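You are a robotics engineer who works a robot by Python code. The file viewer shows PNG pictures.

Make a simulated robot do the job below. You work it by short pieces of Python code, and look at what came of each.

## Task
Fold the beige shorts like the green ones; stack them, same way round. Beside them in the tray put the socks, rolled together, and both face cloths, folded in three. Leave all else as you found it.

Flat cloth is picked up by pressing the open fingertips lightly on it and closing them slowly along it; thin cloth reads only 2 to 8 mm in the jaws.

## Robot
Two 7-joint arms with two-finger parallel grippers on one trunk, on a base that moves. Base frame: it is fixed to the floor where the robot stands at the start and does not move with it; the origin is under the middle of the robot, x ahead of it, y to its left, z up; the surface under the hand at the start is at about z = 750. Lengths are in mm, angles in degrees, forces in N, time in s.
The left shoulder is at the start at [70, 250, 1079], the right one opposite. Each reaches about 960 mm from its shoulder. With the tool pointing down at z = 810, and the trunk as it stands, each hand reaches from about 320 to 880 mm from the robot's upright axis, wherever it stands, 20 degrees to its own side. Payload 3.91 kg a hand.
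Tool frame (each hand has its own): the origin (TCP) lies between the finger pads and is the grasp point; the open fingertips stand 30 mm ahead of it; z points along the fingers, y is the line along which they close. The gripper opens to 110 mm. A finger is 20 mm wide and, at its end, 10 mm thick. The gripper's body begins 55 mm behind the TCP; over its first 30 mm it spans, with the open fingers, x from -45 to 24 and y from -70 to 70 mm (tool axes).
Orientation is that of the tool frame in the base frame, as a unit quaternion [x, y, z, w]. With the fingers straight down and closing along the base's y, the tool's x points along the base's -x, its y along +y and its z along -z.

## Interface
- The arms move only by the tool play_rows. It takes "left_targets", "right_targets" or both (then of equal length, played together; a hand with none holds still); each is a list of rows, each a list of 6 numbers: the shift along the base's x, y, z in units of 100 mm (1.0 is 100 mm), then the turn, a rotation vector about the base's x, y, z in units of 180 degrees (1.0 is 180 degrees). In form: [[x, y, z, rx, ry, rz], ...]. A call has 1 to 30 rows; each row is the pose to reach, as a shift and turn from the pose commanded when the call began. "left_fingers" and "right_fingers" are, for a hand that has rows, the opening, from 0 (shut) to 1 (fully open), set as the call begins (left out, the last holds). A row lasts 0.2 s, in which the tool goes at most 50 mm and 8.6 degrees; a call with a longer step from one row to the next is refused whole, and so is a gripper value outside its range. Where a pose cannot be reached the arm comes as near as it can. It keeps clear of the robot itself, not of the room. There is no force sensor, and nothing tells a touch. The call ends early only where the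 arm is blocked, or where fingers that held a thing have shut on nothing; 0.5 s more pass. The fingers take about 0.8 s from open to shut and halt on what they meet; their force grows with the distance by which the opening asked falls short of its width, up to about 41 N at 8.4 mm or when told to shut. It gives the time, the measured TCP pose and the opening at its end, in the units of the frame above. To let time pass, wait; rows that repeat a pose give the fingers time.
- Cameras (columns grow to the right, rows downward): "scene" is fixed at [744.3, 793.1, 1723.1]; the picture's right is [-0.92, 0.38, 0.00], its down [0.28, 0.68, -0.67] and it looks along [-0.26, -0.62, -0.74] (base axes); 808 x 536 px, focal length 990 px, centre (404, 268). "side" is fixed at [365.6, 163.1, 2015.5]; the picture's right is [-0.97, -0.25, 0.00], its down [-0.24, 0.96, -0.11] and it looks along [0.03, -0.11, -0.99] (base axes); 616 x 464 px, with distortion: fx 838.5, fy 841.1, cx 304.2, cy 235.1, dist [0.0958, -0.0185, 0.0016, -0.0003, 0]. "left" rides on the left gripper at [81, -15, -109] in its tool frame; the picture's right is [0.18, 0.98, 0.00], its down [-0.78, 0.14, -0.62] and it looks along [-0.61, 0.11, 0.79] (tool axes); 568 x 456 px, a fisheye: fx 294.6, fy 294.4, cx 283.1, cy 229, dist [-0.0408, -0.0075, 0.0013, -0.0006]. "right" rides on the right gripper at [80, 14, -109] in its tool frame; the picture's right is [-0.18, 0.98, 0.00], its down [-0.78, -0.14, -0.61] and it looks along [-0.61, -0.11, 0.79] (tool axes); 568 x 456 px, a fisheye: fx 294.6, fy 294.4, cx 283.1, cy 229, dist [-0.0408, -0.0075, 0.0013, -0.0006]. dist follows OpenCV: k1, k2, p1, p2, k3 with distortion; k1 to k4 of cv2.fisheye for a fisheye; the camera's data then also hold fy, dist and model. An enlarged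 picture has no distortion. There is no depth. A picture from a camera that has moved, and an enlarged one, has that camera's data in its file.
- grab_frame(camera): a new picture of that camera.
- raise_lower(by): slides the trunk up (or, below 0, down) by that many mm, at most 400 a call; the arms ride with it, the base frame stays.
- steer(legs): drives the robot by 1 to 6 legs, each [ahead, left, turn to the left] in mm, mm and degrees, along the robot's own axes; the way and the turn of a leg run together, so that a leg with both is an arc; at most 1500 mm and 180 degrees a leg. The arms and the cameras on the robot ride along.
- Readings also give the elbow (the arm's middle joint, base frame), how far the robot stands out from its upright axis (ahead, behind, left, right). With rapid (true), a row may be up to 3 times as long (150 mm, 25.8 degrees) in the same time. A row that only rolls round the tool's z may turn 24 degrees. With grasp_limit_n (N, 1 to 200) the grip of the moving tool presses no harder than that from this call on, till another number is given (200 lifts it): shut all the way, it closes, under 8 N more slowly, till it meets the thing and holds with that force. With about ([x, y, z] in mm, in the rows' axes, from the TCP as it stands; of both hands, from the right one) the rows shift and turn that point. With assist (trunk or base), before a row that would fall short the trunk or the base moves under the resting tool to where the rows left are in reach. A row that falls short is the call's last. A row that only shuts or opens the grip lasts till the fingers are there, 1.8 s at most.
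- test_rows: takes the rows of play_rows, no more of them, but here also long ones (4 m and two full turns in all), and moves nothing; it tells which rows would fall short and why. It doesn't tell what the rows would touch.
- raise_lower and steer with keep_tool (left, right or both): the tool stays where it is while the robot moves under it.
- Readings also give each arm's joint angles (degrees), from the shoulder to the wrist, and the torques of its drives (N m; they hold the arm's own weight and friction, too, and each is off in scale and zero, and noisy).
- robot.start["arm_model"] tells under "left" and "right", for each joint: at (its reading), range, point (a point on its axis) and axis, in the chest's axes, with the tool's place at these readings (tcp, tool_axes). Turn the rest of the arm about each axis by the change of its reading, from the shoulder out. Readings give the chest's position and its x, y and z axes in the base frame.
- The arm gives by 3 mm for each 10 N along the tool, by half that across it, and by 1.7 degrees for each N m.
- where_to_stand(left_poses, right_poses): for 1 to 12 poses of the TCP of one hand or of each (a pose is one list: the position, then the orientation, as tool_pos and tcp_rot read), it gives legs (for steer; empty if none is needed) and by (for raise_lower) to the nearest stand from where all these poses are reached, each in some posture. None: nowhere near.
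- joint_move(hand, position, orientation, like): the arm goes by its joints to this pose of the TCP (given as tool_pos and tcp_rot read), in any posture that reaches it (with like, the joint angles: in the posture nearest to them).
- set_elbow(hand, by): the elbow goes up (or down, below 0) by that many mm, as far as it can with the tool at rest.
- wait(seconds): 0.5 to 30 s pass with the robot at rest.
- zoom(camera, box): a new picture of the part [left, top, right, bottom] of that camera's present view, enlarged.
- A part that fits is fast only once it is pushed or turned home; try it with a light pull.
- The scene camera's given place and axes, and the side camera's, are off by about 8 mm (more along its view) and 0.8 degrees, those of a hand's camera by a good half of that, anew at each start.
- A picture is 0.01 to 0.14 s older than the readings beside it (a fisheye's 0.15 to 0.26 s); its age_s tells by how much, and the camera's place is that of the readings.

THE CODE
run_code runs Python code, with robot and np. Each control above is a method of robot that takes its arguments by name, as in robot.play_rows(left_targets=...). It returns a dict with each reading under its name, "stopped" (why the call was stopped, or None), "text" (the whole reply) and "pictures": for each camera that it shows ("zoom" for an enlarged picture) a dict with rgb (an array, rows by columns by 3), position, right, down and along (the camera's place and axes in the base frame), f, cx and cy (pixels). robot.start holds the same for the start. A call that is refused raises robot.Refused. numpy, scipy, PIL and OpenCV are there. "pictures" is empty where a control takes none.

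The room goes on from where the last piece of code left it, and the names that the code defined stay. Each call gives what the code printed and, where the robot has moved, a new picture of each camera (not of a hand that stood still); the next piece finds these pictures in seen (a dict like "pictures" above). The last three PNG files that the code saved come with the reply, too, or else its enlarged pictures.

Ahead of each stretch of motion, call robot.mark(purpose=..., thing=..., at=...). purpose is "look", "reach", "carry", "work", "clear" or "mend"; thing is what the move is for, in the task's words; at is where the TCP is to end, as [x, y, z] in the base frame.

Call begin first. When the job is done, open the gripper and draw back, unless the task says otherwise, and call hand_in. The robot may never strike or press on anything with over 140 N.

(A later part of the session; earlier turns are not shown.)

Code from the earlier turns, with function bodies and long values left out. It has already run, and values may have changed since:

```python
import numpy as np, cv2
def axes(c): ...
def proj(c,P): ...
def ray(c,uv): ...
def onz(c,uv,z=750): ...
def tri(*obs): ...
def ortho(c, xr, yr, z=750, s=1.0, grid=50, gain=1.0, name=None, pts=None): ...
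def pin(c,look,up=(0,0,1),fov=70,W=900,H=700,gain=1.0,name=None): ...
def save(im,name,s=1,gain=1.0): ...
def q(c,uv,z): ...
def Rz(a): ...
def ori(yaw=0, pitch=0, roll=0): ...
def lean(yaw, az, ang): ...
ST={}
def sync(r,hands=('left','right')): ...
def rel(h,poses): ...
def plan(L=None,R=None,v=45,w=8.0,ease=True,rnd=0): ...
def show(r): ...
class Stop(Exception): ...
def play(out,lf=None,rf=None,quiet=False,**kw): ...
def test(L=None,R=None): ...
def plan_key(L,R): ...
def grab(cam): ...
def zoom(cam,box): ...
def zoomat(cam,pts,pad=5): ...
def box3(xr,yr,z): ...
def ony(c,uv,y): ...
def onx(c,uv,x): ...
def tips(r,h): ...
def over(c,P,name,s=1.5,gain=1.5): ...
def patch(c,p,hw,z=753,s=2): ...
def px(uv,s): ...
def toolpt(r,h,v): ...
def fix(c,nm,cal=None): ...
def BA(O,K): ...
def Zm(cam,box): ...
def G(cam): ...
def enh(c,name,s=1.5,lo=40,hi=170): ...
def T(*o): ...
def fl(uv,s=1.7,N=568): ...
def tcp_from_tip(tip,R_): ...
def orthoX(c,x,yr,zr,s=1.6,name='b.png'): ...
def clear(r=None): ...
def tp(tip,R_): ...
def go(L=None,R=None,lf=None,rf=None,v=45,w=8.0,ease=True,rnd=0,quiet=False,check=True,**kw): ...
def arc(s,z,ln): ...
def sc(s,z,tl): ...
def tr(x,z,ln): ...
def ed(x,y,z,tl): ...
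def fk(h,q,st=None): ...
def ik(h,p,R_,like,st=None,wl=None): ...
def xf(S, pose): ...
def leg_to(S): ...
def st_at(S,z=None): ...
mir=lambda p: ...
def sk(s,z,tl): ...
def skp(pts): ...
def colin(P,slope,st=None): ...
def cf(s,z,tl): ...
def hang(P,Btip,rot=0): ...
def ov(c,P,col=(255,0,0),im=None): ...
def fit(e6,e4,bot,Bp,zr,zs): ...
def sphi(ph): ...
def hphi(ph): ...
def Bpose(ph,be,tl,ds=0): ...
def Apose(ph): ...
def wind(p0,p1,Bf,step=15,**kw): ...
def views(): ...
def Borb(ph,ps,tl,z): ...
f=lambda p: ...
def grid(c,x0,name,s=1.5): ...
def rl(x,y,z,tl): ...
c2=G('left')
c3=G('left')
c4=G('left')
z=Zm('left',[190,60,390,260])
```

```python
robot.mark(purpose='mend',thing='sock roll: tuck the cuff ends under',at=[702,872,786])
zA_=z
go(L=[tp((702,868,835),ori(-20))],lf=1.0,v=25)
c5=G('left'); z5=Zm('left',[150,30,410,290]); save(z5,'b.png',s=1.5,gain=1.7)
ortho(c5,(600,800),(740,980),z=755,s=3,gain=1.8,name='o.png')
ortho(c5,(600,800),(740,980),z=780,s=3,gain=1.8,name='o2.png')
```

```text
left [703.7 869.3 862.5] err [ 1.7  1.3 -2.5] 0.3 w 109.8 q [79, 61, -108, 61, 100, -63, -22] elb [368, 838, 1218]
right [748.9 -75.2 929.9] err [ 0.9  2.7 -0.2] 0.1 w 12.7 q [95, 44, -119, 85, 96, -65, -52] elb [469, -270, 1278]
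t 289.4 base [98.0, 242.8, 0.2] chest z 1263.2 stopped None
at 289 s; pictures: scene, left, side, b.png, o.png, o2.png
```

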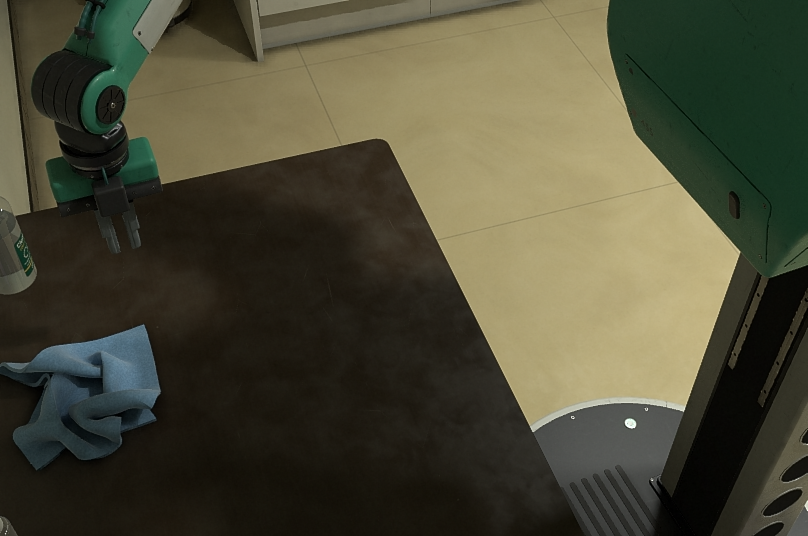

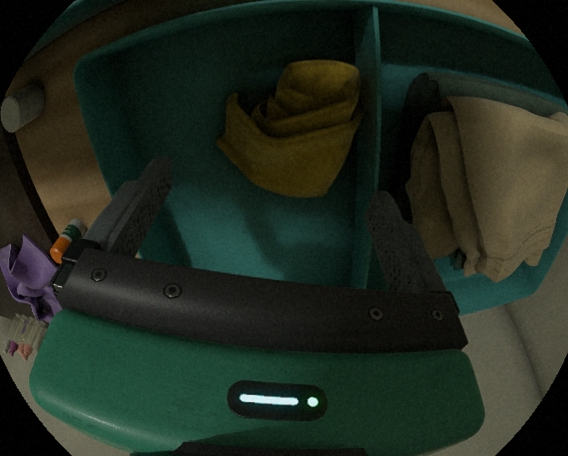

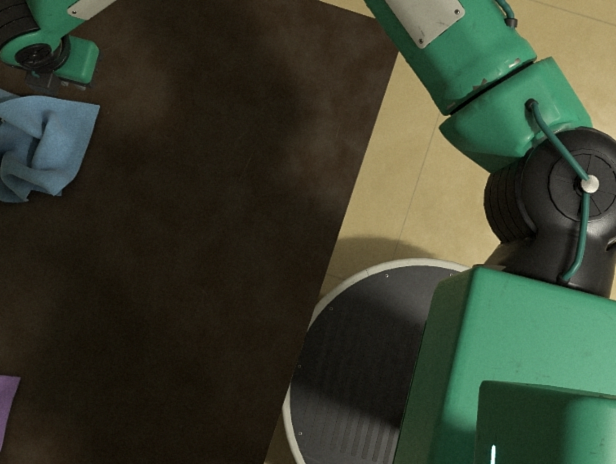

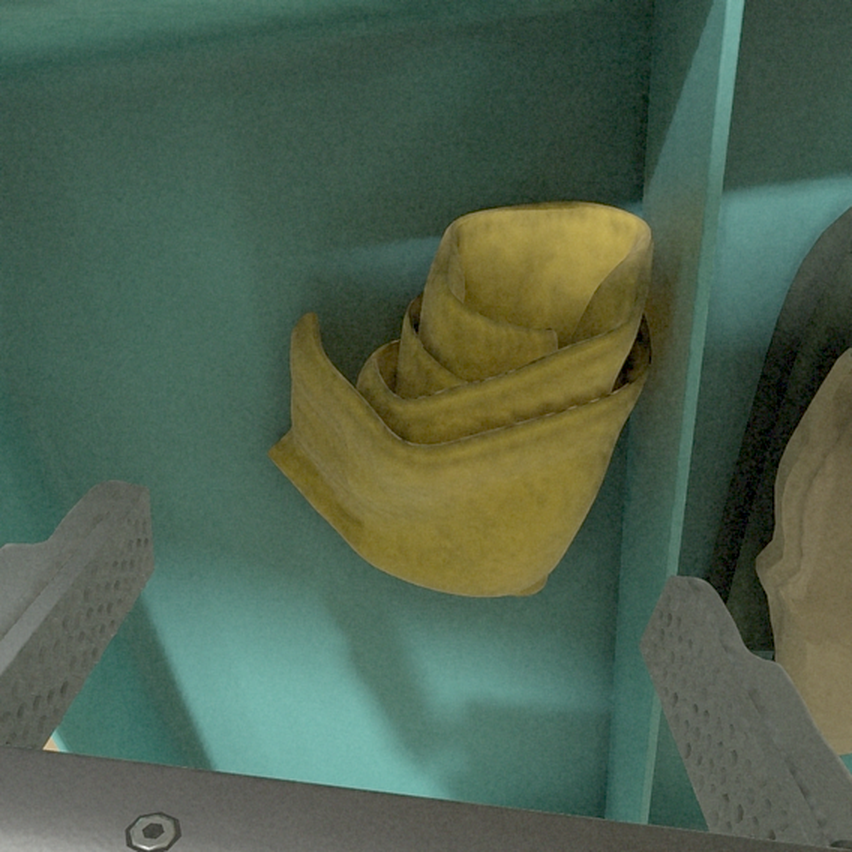

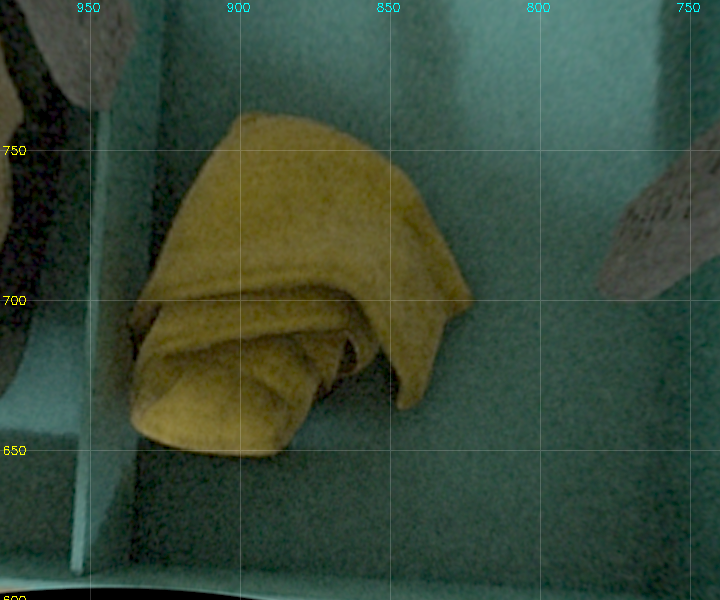

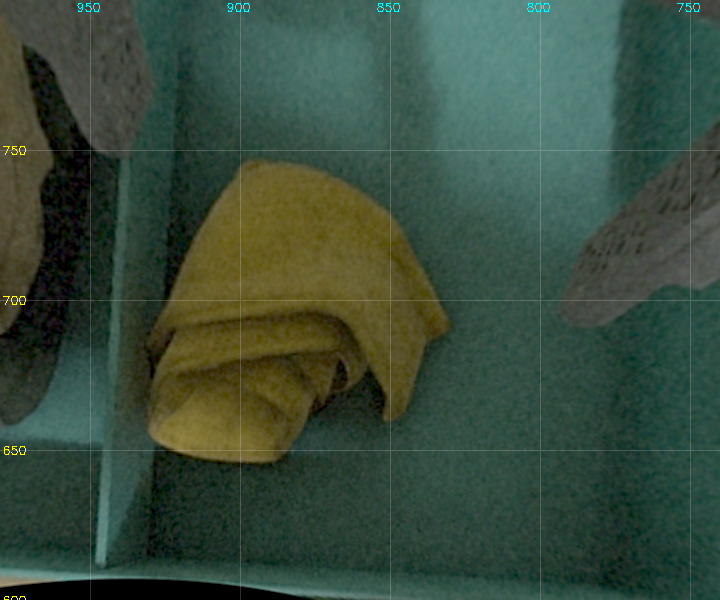

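```python
for a,b in [((277,243),(311,313)),((169,397),(269,454)),((455,622),(535,594)),((568,343),(556,331)),((646,398),(646,318)),((433,443),(413,445)),((365,302),(385,342))]:
    P,e=tri((zA_,np.array(a)/1.5),(z5,np.array(b)/1.5)); print(P.round(),e)
print(tri((c4,(666/1.7,113/1.7)),(c5,(375,8))),tri((c2,(520/1.7,99/1.7)),(c5,(375,8))))
```

```text
[662. 848. 765.] [0.4, 0.4]
[697. 826. 763.] [0.2, 0.2]
[748. 898. 779.] [0.2, 0.2]
[671. 908. 789.] [0.3, 0.3]
[673. 923. 804.] [4.2, 4.2]
[681. 873. 820.] [0.2, 0.2]
[670. 867. 773.] [0.3, 0.3]
(array([614.15009089, 939.00914857, 806.6637444 ]), [1.6, 1.6]) (array([614.59757325, 936.51218742, 814.73725954]), [1.9, 1.9])
at 289 s; pictures: none, as the robot has not moved
```

```python
go(L=[tp((699,863.5,805),ori(-13)),tp((699,863.5,759),ori(-13))],lf=0.88,v=[15,10],quiet=True)
c3=G('left')
go(L=[tp((699,868,759),ori(-13))],lf=0.28,grasp_limit_n=7)
c4=G('left'); save(np.hstack([c3['rgb'],c4['rgb']]),'a.png',s=1.4,gain=1.9)
```

```text
left [701.8 870.  791.2] err [2.8 2.  2.2] 0.6 w 82.5 q [71, 56, -108, 53, 102, -56, -18] elb [389, 818, 1182]
right [748.9 -75.8 929.8] err [ 0.9  2.1 -0.3] 0.1 w 12.7 q [94, 44, -119, 84, 96, -64, -52] elb [470, -269, 1278]
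t 292.5 base [98.0, 242.8, 0.2] chest z 1264.2 stopped None
at 293 s; pictures: scene, left, side, a.png
```

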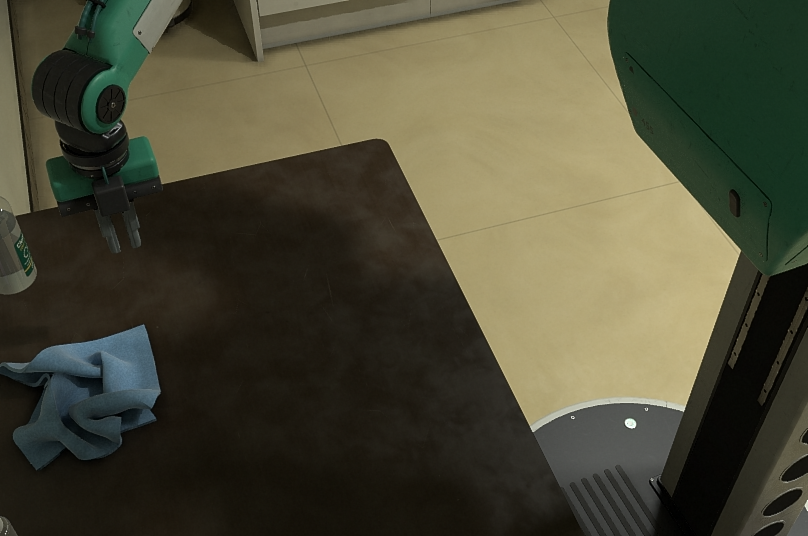

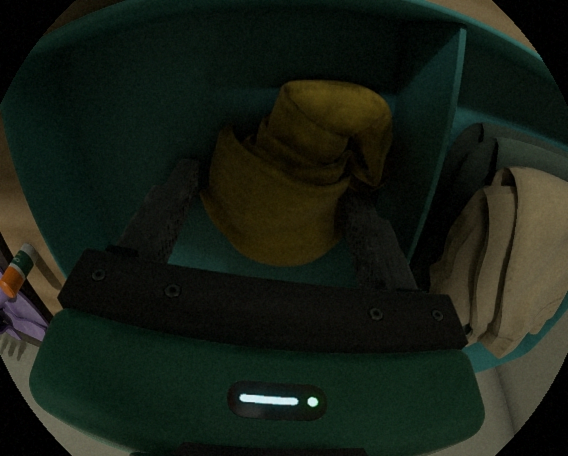

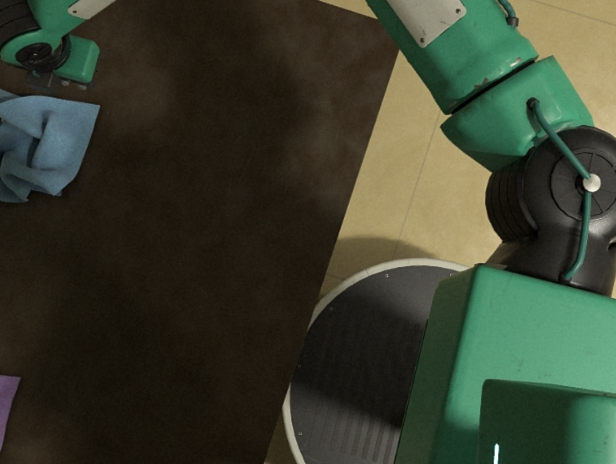

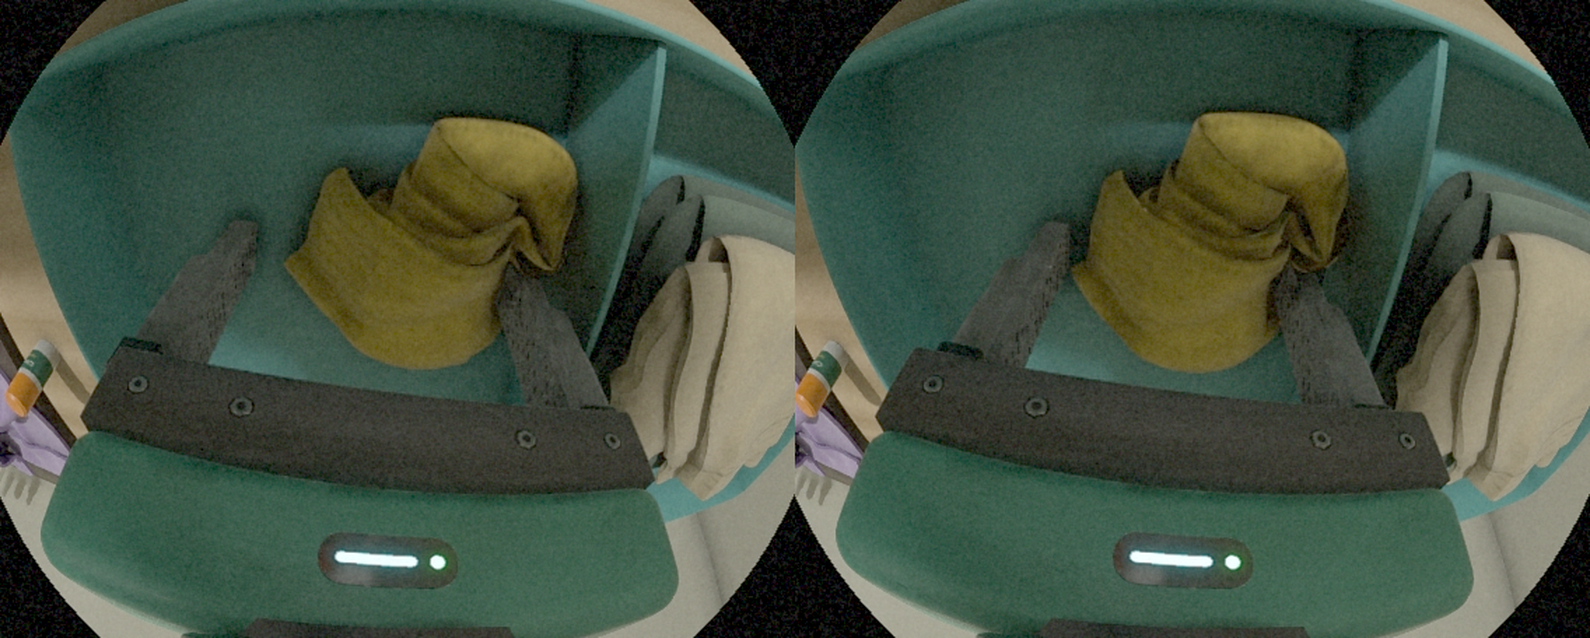

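```python
c4=G('left'); save(c4,'a.png',s=1.8,gain=1.9)
z5=Zm('left',[150,40,430,290]); save(z5,'b.png',s=1.5,gain=1.8)
ortho(c4,(600,800),(740,980),z=755,s=3,gain=1.9,name='o.png')
```

```text
at 294 s; pictures: a.png, b.png, o.png
```

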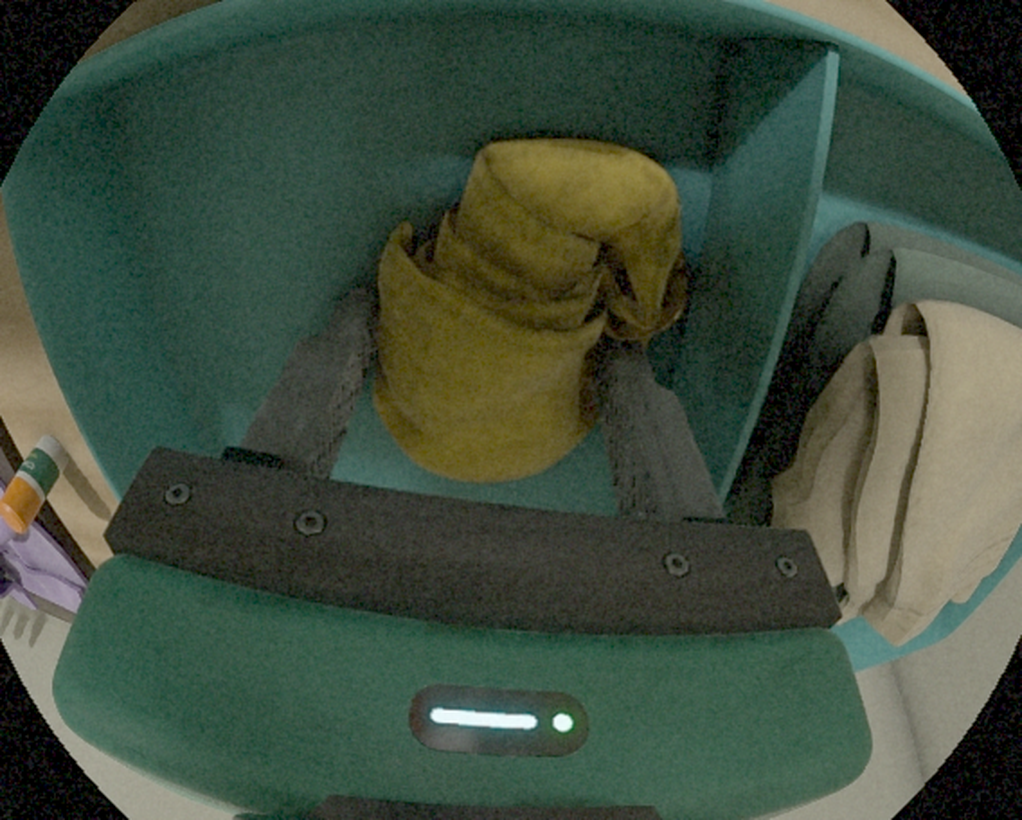

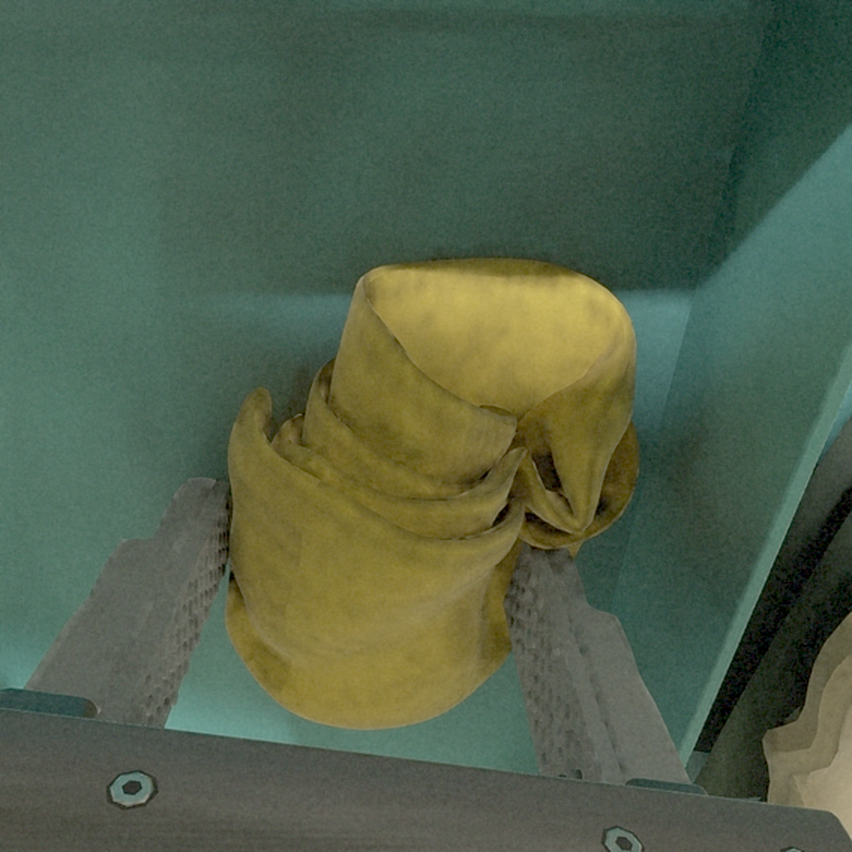

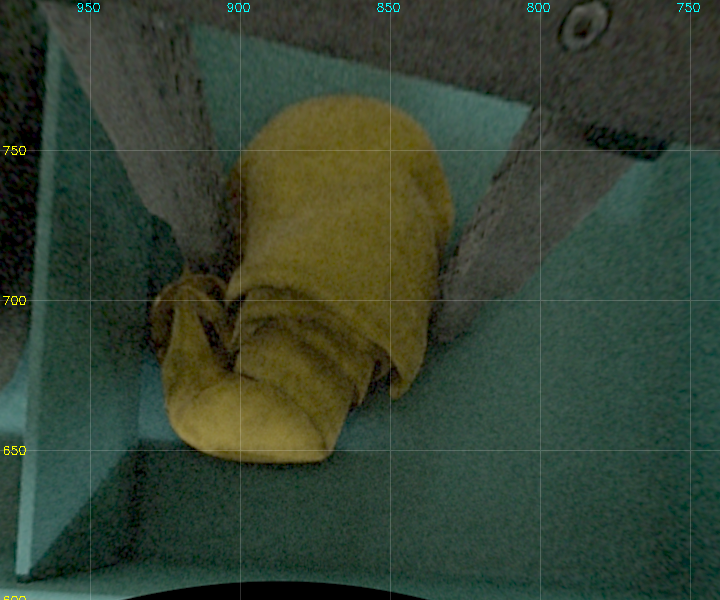

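```python
go(L=[tp((699,868,764),ori(-13)),tp((699,868,765),ori(-13))],lf=0.27,grasp_limit_n=14,v=2,ease=False)
c3=G('left')
go(L=[tp((697,880,790),lean(-6,86,20))],v=12)
c4=G('left'); save(np.hstack([c3['rgb'],c4['rgb']]),'a.png',s=1.4,gain=1.9)
z5=Zm('left',[170,40,400,290]); save(z5,'b.png',s=1.5,gain=1.8)
print(ST["left joints allow a turn about the tool's z of"])
```

```text
left [701.  870.  793.7] err [ 2.   2.  -1.3] 0.3 w 46.1 q [71, 56, -108, 53, 103, -57, -18] elb [387, 819, 1183]
right [749.2 -75.6 930. ] err [ 1.2  2.3 -0.1] 0.1 w 12.7 q [94, 44, -119, 84, 96, -64, -52] elb [469, -269, 1278]
t 295.0 base [98.0, 242.8, 0.2] chest z 1264.2 stopped None
left [698.  871.5 816.3] err [ 1.7  1.7 -1.9] 0.4 w 28.6 q [80, 57, -119, 67, 77, -56, 15] elb [390, 824, 1216]
right [749.1 -75.3 929.9] err [ 1.1  2.6 -0.2] 0.1 w 12.7 q [94, 44, -119, 84, 96, -64, -52] elb [469, -269, 1279]
t 296.4 base [98.0, 242.8, 0.2] chest z 1264.8 stopped None
[180.0, -160.0]
at 297 s; pictures: scene, left, side, a.png, b.png
```

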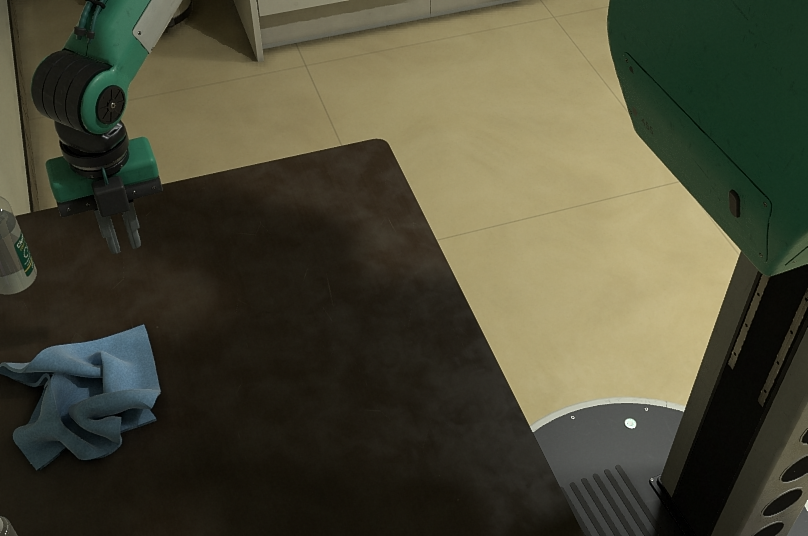

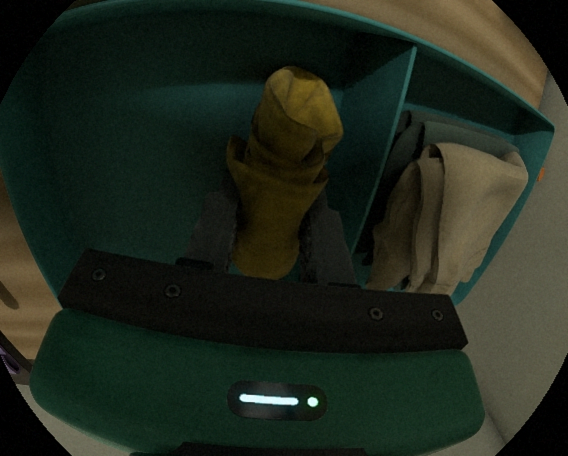

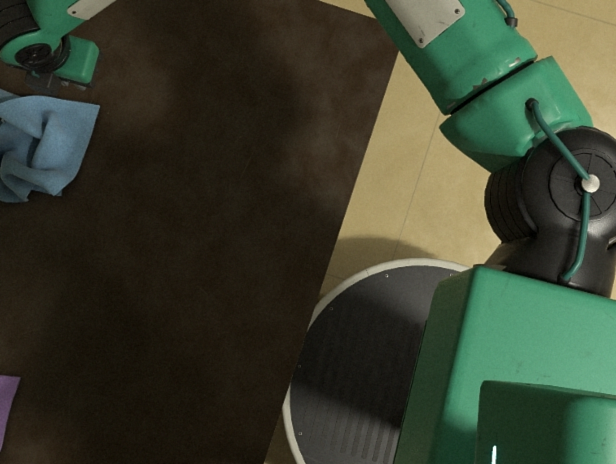

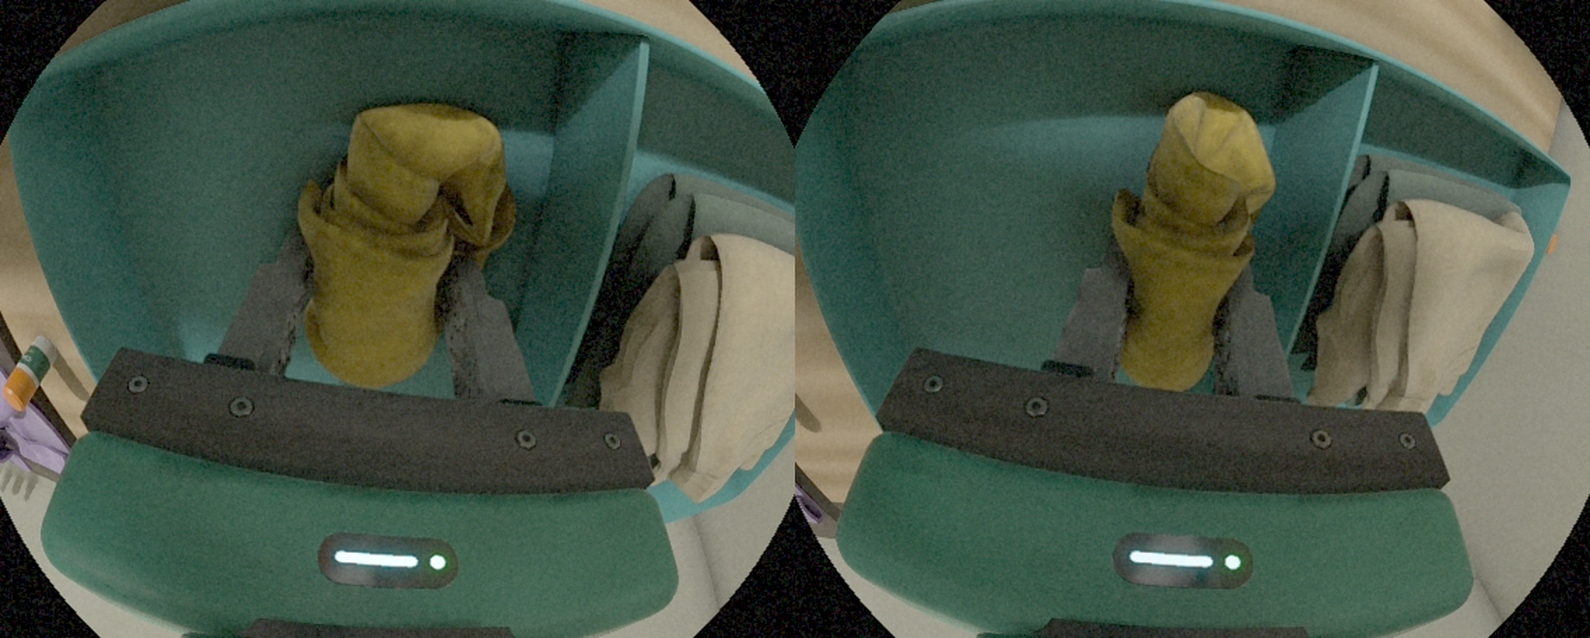

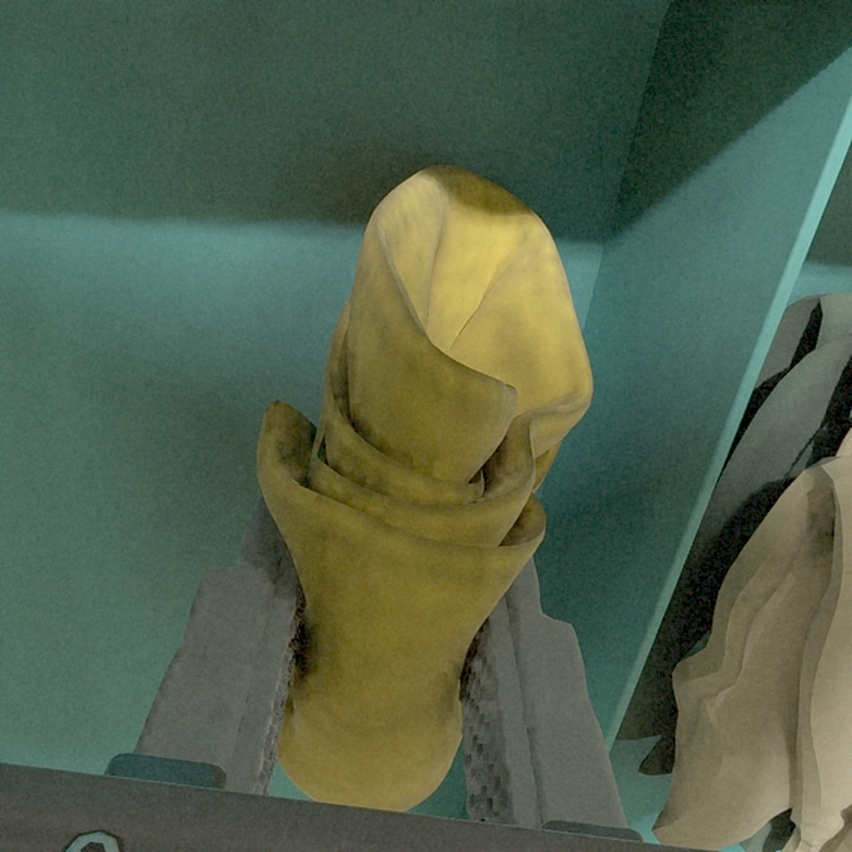

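```python
def rl(x,y,z,tl): return tp((x,y,z),lean(-2,86,tl))
go(L=[rl(693,898,790,42),rl(692,903,772,43)],v=[12,8],rnd=0)
c3=G('left')
go(L=[rl(692,902,777,42)],quiet=True)
go(L=[rl(692,902,777,42)],lf=0.47,grasp_limit_n=35)
c4=G('left'); save(np.hstack([c3['rgb'],c4['rgb']]),'a.png',s=1.4,gain=1.9)
z5=Zm('left',[150,60,400,290]); save(z5,'b.png',s=1.5,gain=1.9)
```

```text
left [691.6 883.7 793.2] err [ 1.   1.1 -0.7] 0.3 w 28.4 q [76, 52, -124, 68, 52, -65, 41] elb [414, 802, 1190]
right [748.7 -76.1 929.8] err [ 0.7  1.8 -0.3] 0.1 w 12.7 q [95, 44, -119, 85, 96, -65, -52] elb [469, -270, 1277]
t 298.4 base [98.0, 242.8, 0.2] chest z 1262.1 stopped None
left [692.2 883.  800.8] err [1.6 1.  1.5] 0.3 w 51.0 q [77, 53, -123, 69, 53, -65, 40] elb [411, 805, 1195]
right [748.6 -76.2 930.2] err [0.6 1.7 0.1] 0.1 w 12.7 q [95, 44, -119, 85, 96, -65, -52] elb [469, -270, 1277]
t 299.5 base [98.0, 242.9, 0.2] chest z 1262.2 stopped None
at 300 s; pictures: scene, left, side, a.png, b.png
```

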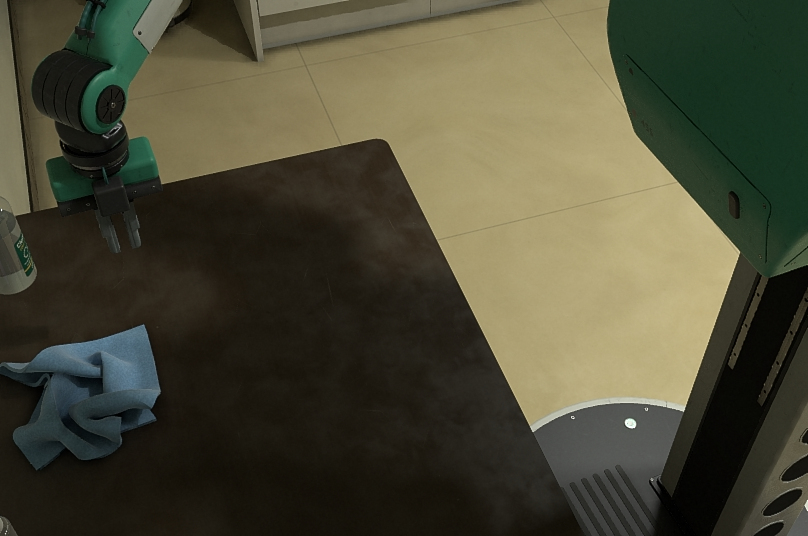

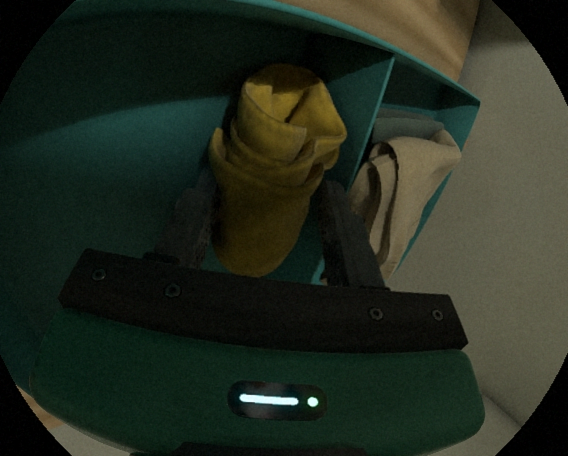

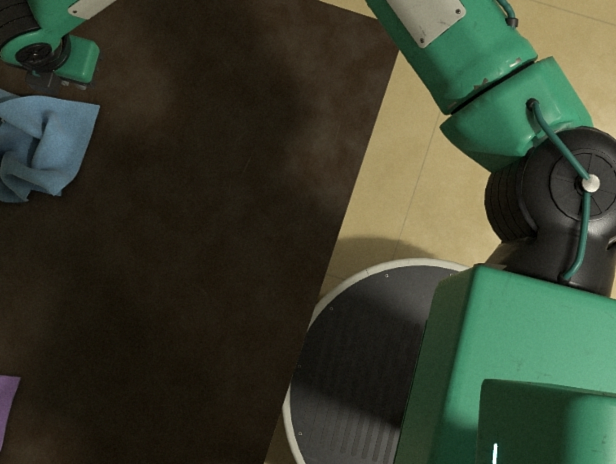

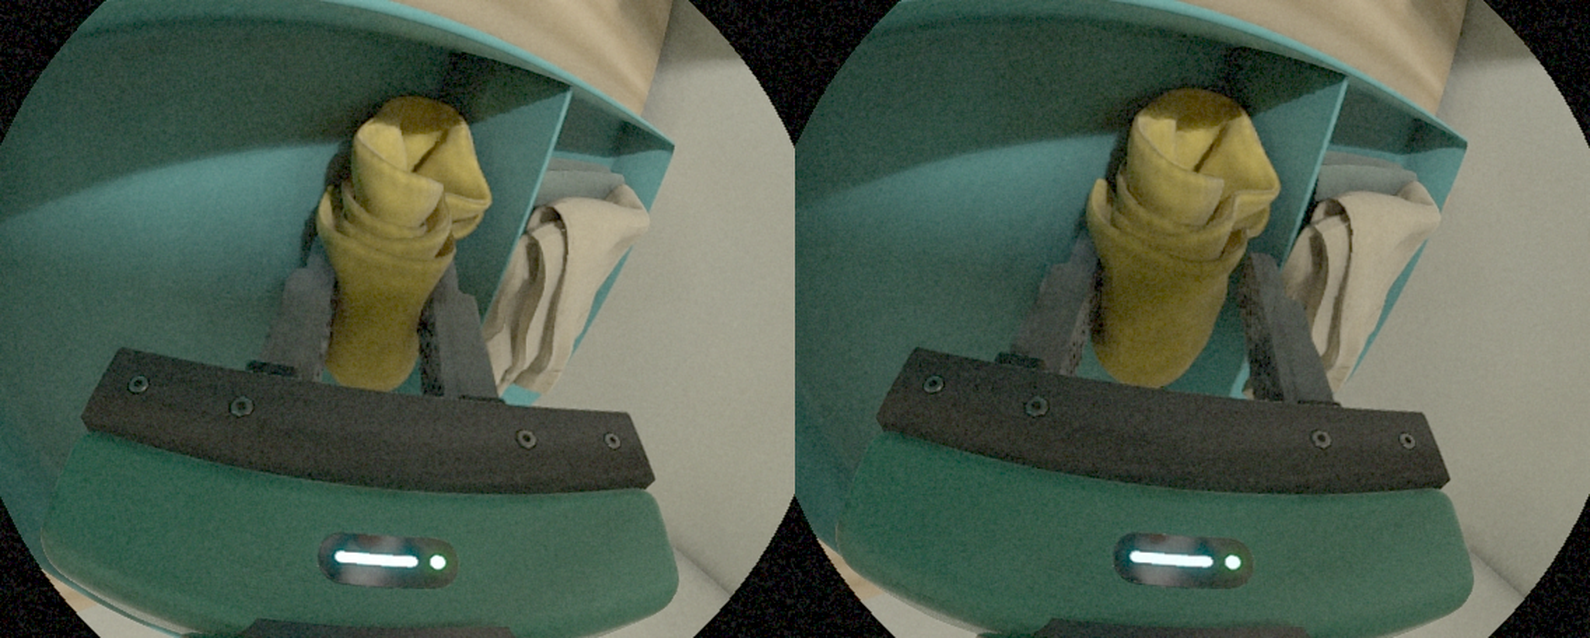

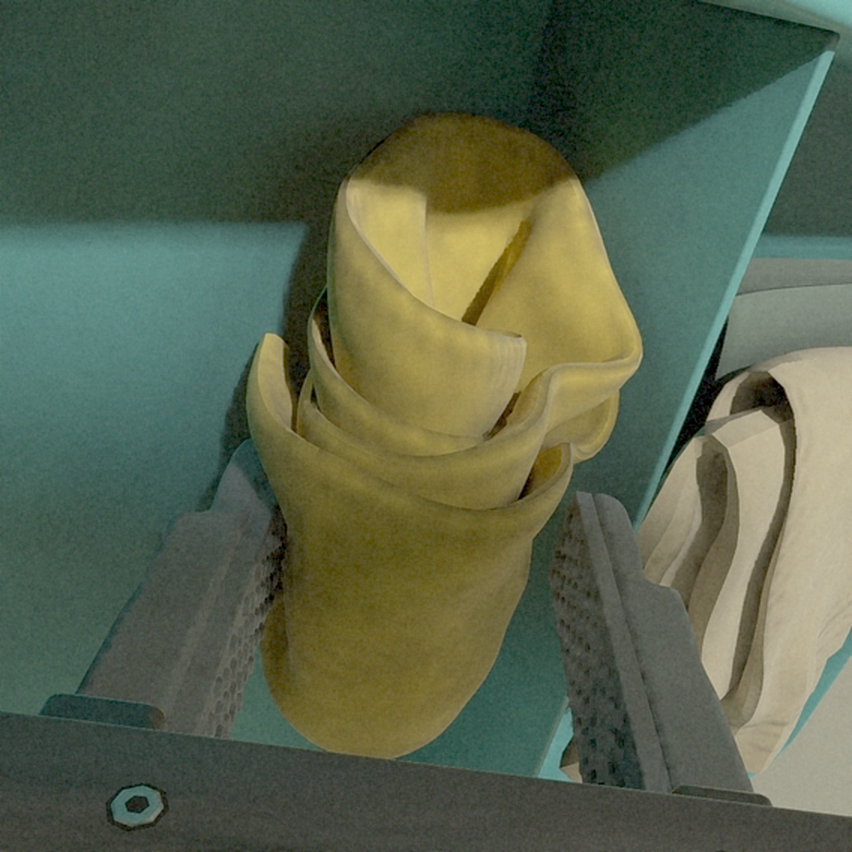

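```python
robot.mark(purpose='clear',thing='sock roll',at=[690,840,900])
go(L=[rl(692,886,787,42),rl(692,866,808,40),rl(695,855,870,10)],v=[8,14,35],rnd=0); clear()
c4=G('left'); z5=Zm('left',[190,50,400,250]); save(z5,'b.png',s=1.5,gain=1.8)
ortho(c4,(600,800),(740,980),z=770,s=3,gain=1.8,name='o.png')
```

```text
left [695.6 851.7 898.1] err [ 1.   1.9 -1.4] 0.3 w 51.7 q [85, 64, -111, 74, 84, -66, 11] elb [352, 849, 1241]
right [749.1 -75.6 929.8] err [ 1.1  2.3 -0.3] 0.1 w 12.7 q [95, 44, -119, 84, 96, -65, -52] elb [469, -270, 1278]
t 302.2 base [98.0, 242.8, 0.2] chest z 1263.5 stopped None
[('left', 'lid', 220, 'shelf', 131), ('right', 'lid', 688, 'shelf', 984)]
at 302 s; pictures: scene, left, side, b.png, o.png
```

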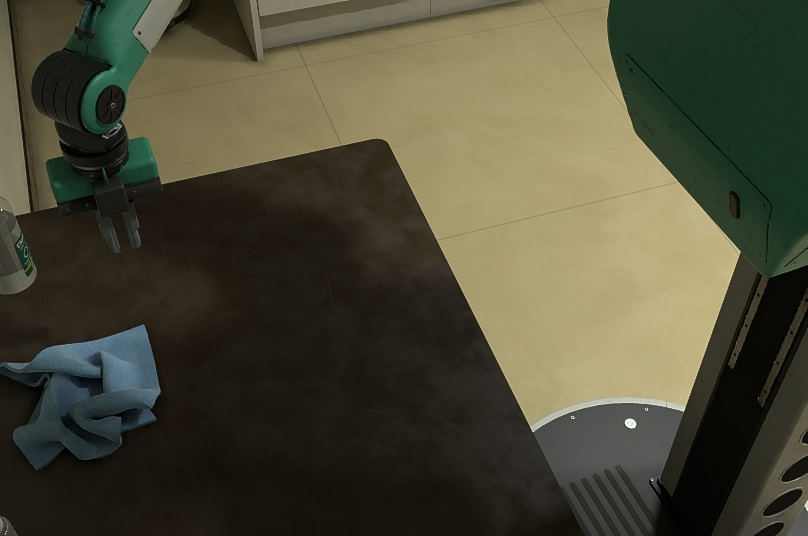

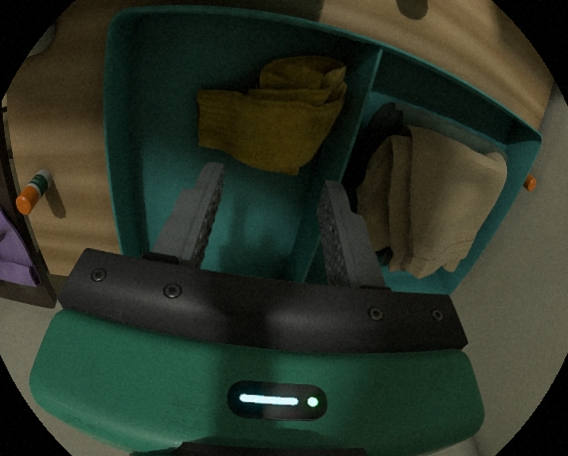

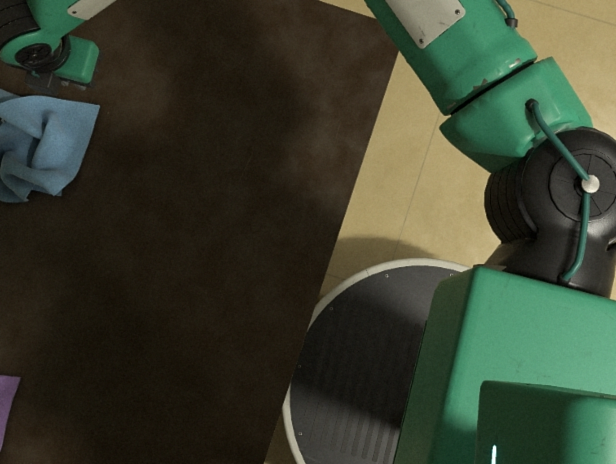

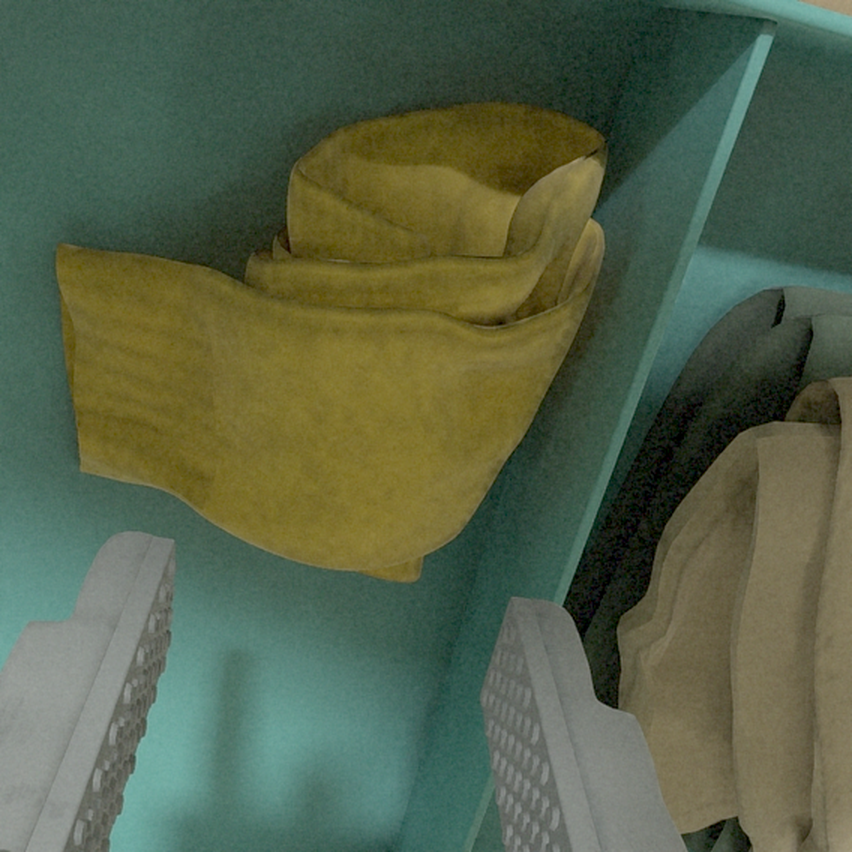

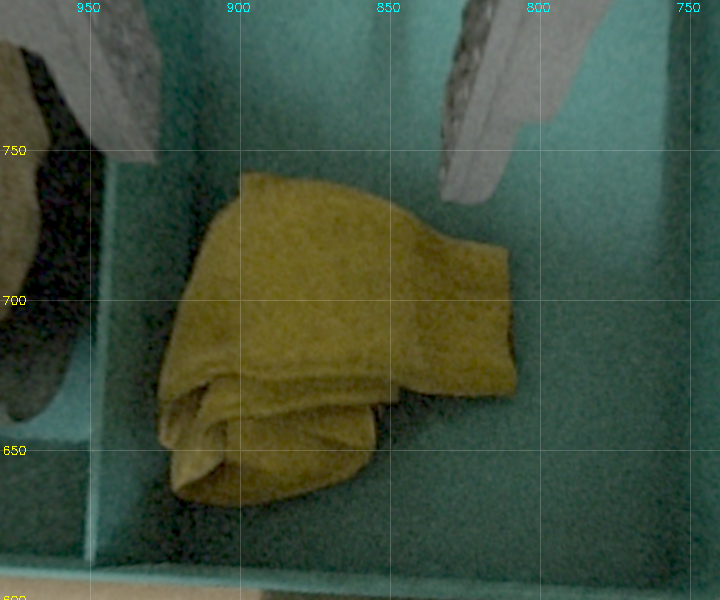

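```python
robot.mark(purpose='mend',thing='sock roll: tuck the cuff ends under',at=[693,850,788])
Rv=ori(-3)
go(L=[tp((690,790,820),Rv),tp((690,788,759),Rv)],lf=0,v=[35,18],rnd=0,quiet=True)
c3=G('left')
go(L=[tp((692,825,759),Rv)],v=9)
c4=G('left'); save(np.hstack([c3['rgb'],c4['rgb']]),'a.png',s=1.4,gain=1.9)
z5=Zm('left',[220,50,470,290]); save(z5,'b.png',s=1.5,gain=1.9)
```

```text
left [693.6 826.5 787.2] err [ 1.6  1.5 -1.8] 0.3 w 0.0 q [72, 57, -109, 62, 98, -55, 0] elb [383, 823, 1188]
right [749.2 -75.7 929.8] err [ 1.2  2.2 -0.3] 0.1 w 12.7 q [94, 44, -119, 84, 96, -64, -52] elb [469, -269, 1279]
t 305.5 base [98.0, 242.8, 0.2] chest z 1265.0 stopped None
at 306 s; pictures: scene, left, side, a.png, b.png
```

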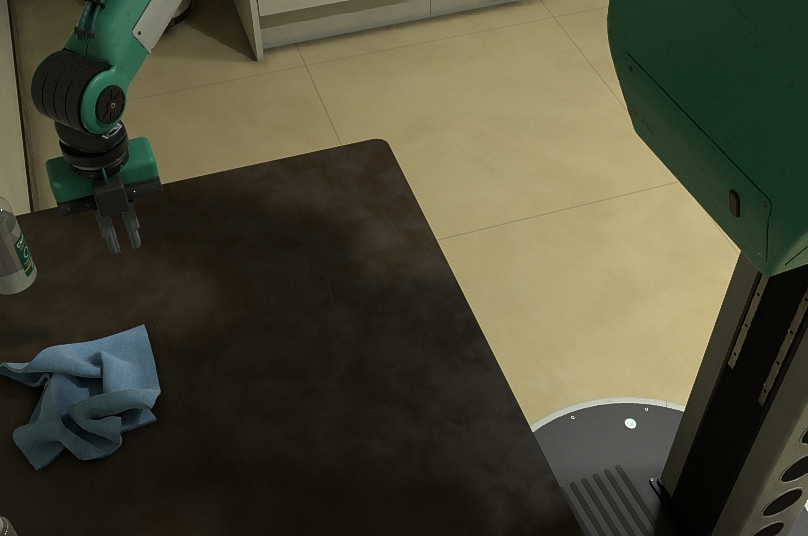

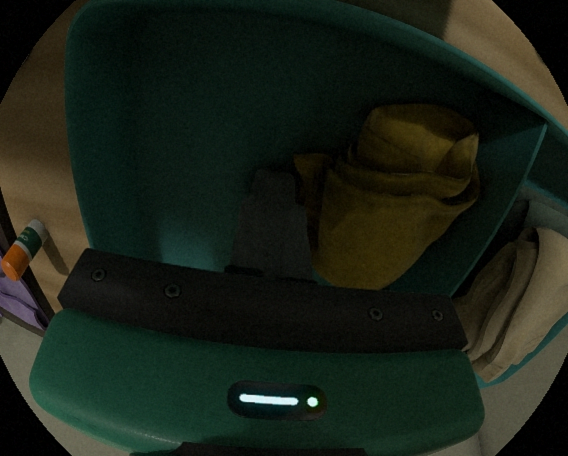

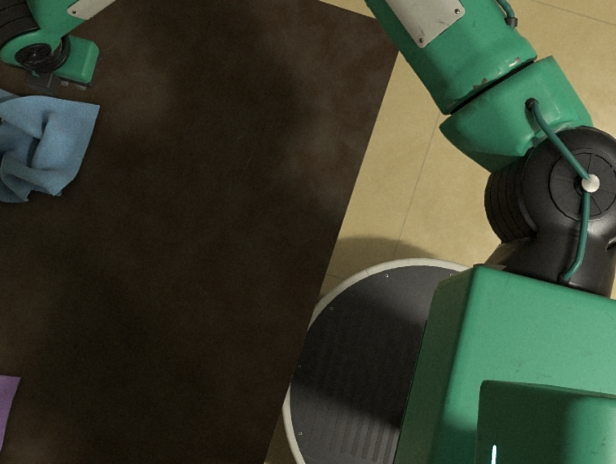

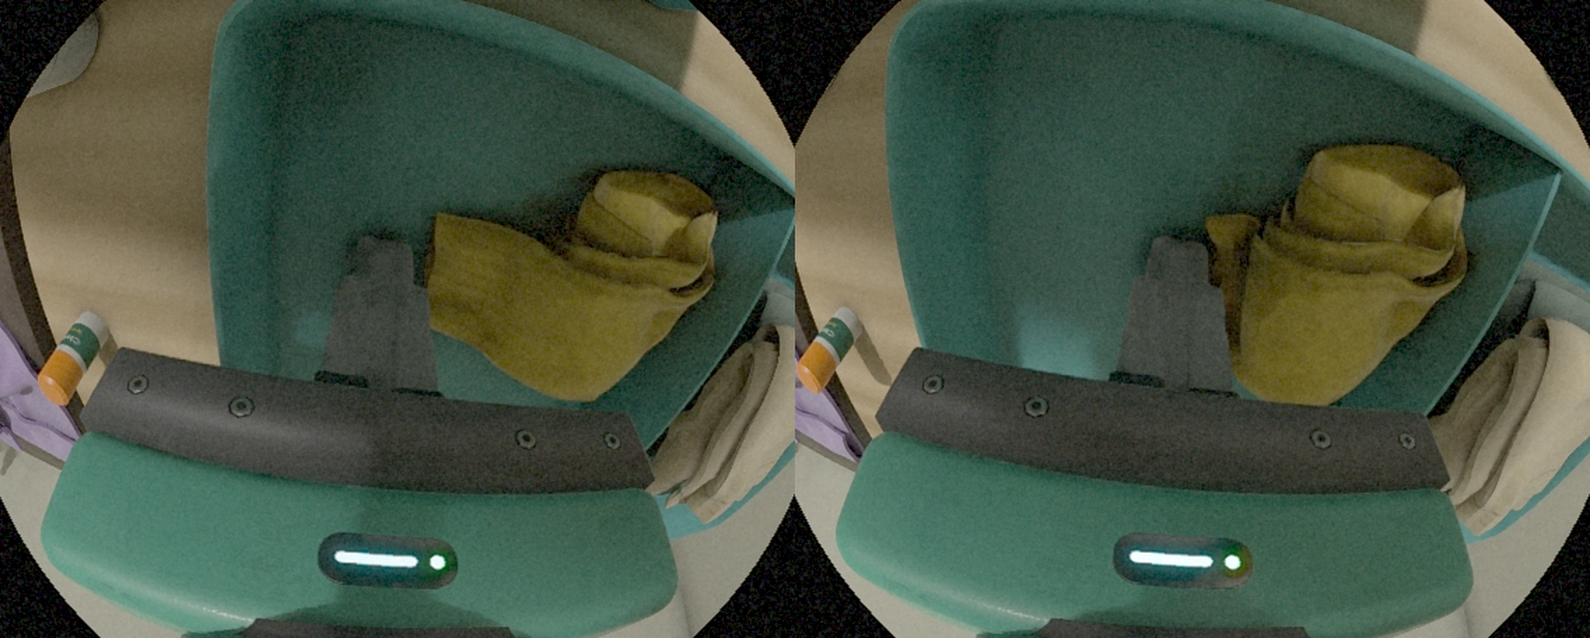

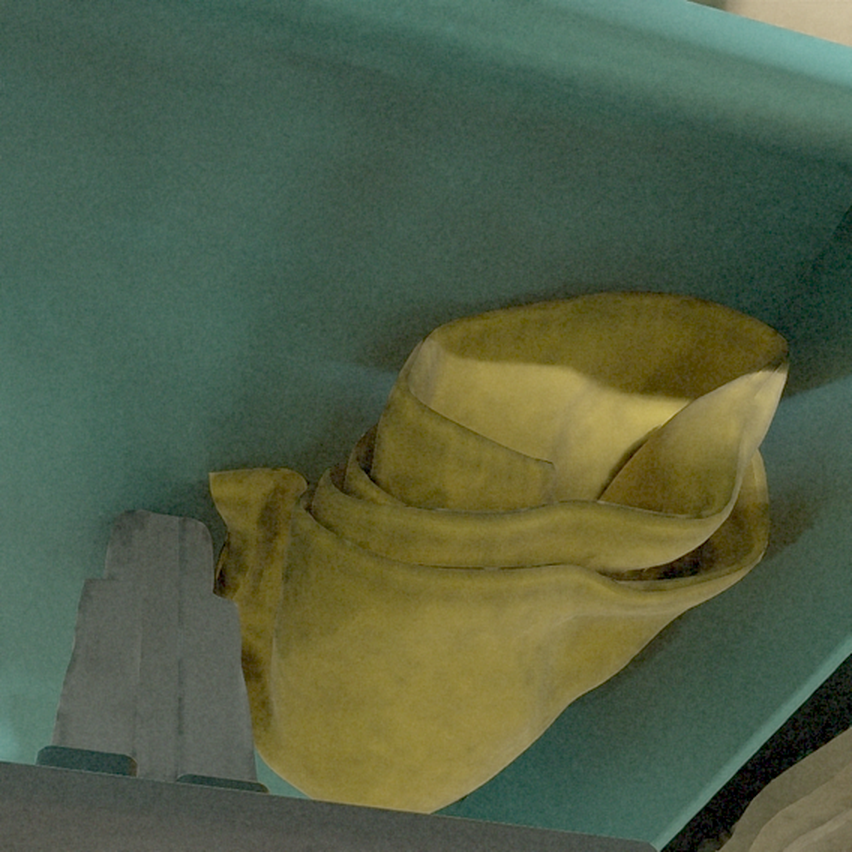

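```python
go(L=[tp((692,817,765),Rv),tp((694,822,810),Rv),tp((699,868,835),lean(-8,86,5))],v=[8,25,30],rnd=1,quiet=True)
go(L=[tp((699,870,825),lean(-8,86,5))],lf=0.8)
c4=G('left'); z5=Zm('left',[170,20,420,270]); save(z5,'b.png',s=1.5,gain=1.8)
ortho(c4,(600,800),(740,980),z=772,s=3,gain=1.8,name='o.png')
ortho(c4,(600,800),(740,980),z=808,s=3,gain=1.8,name='o2.png')
```

```text
left [699.7 870.  853.4] err [ 0.9  2.6 -1.5] 0.4 w 87.6 q [79, 62, -110, 64, 93, -61, -4] elb [367, 839, 1219]
right [748.9 -75.5 929.9] err [ 0.9  2.4 -0.2] 0.1 w 12.7 q [94, 44, -119, 84, 96, -64, -52] elb [469, -269, 1279]
t 308.4 base [98.0, 242.8, 0.2] chest z 1264.7 stopped None
at 308 s; pictures: scene, left, side, b.png, o.png, o2.png
```

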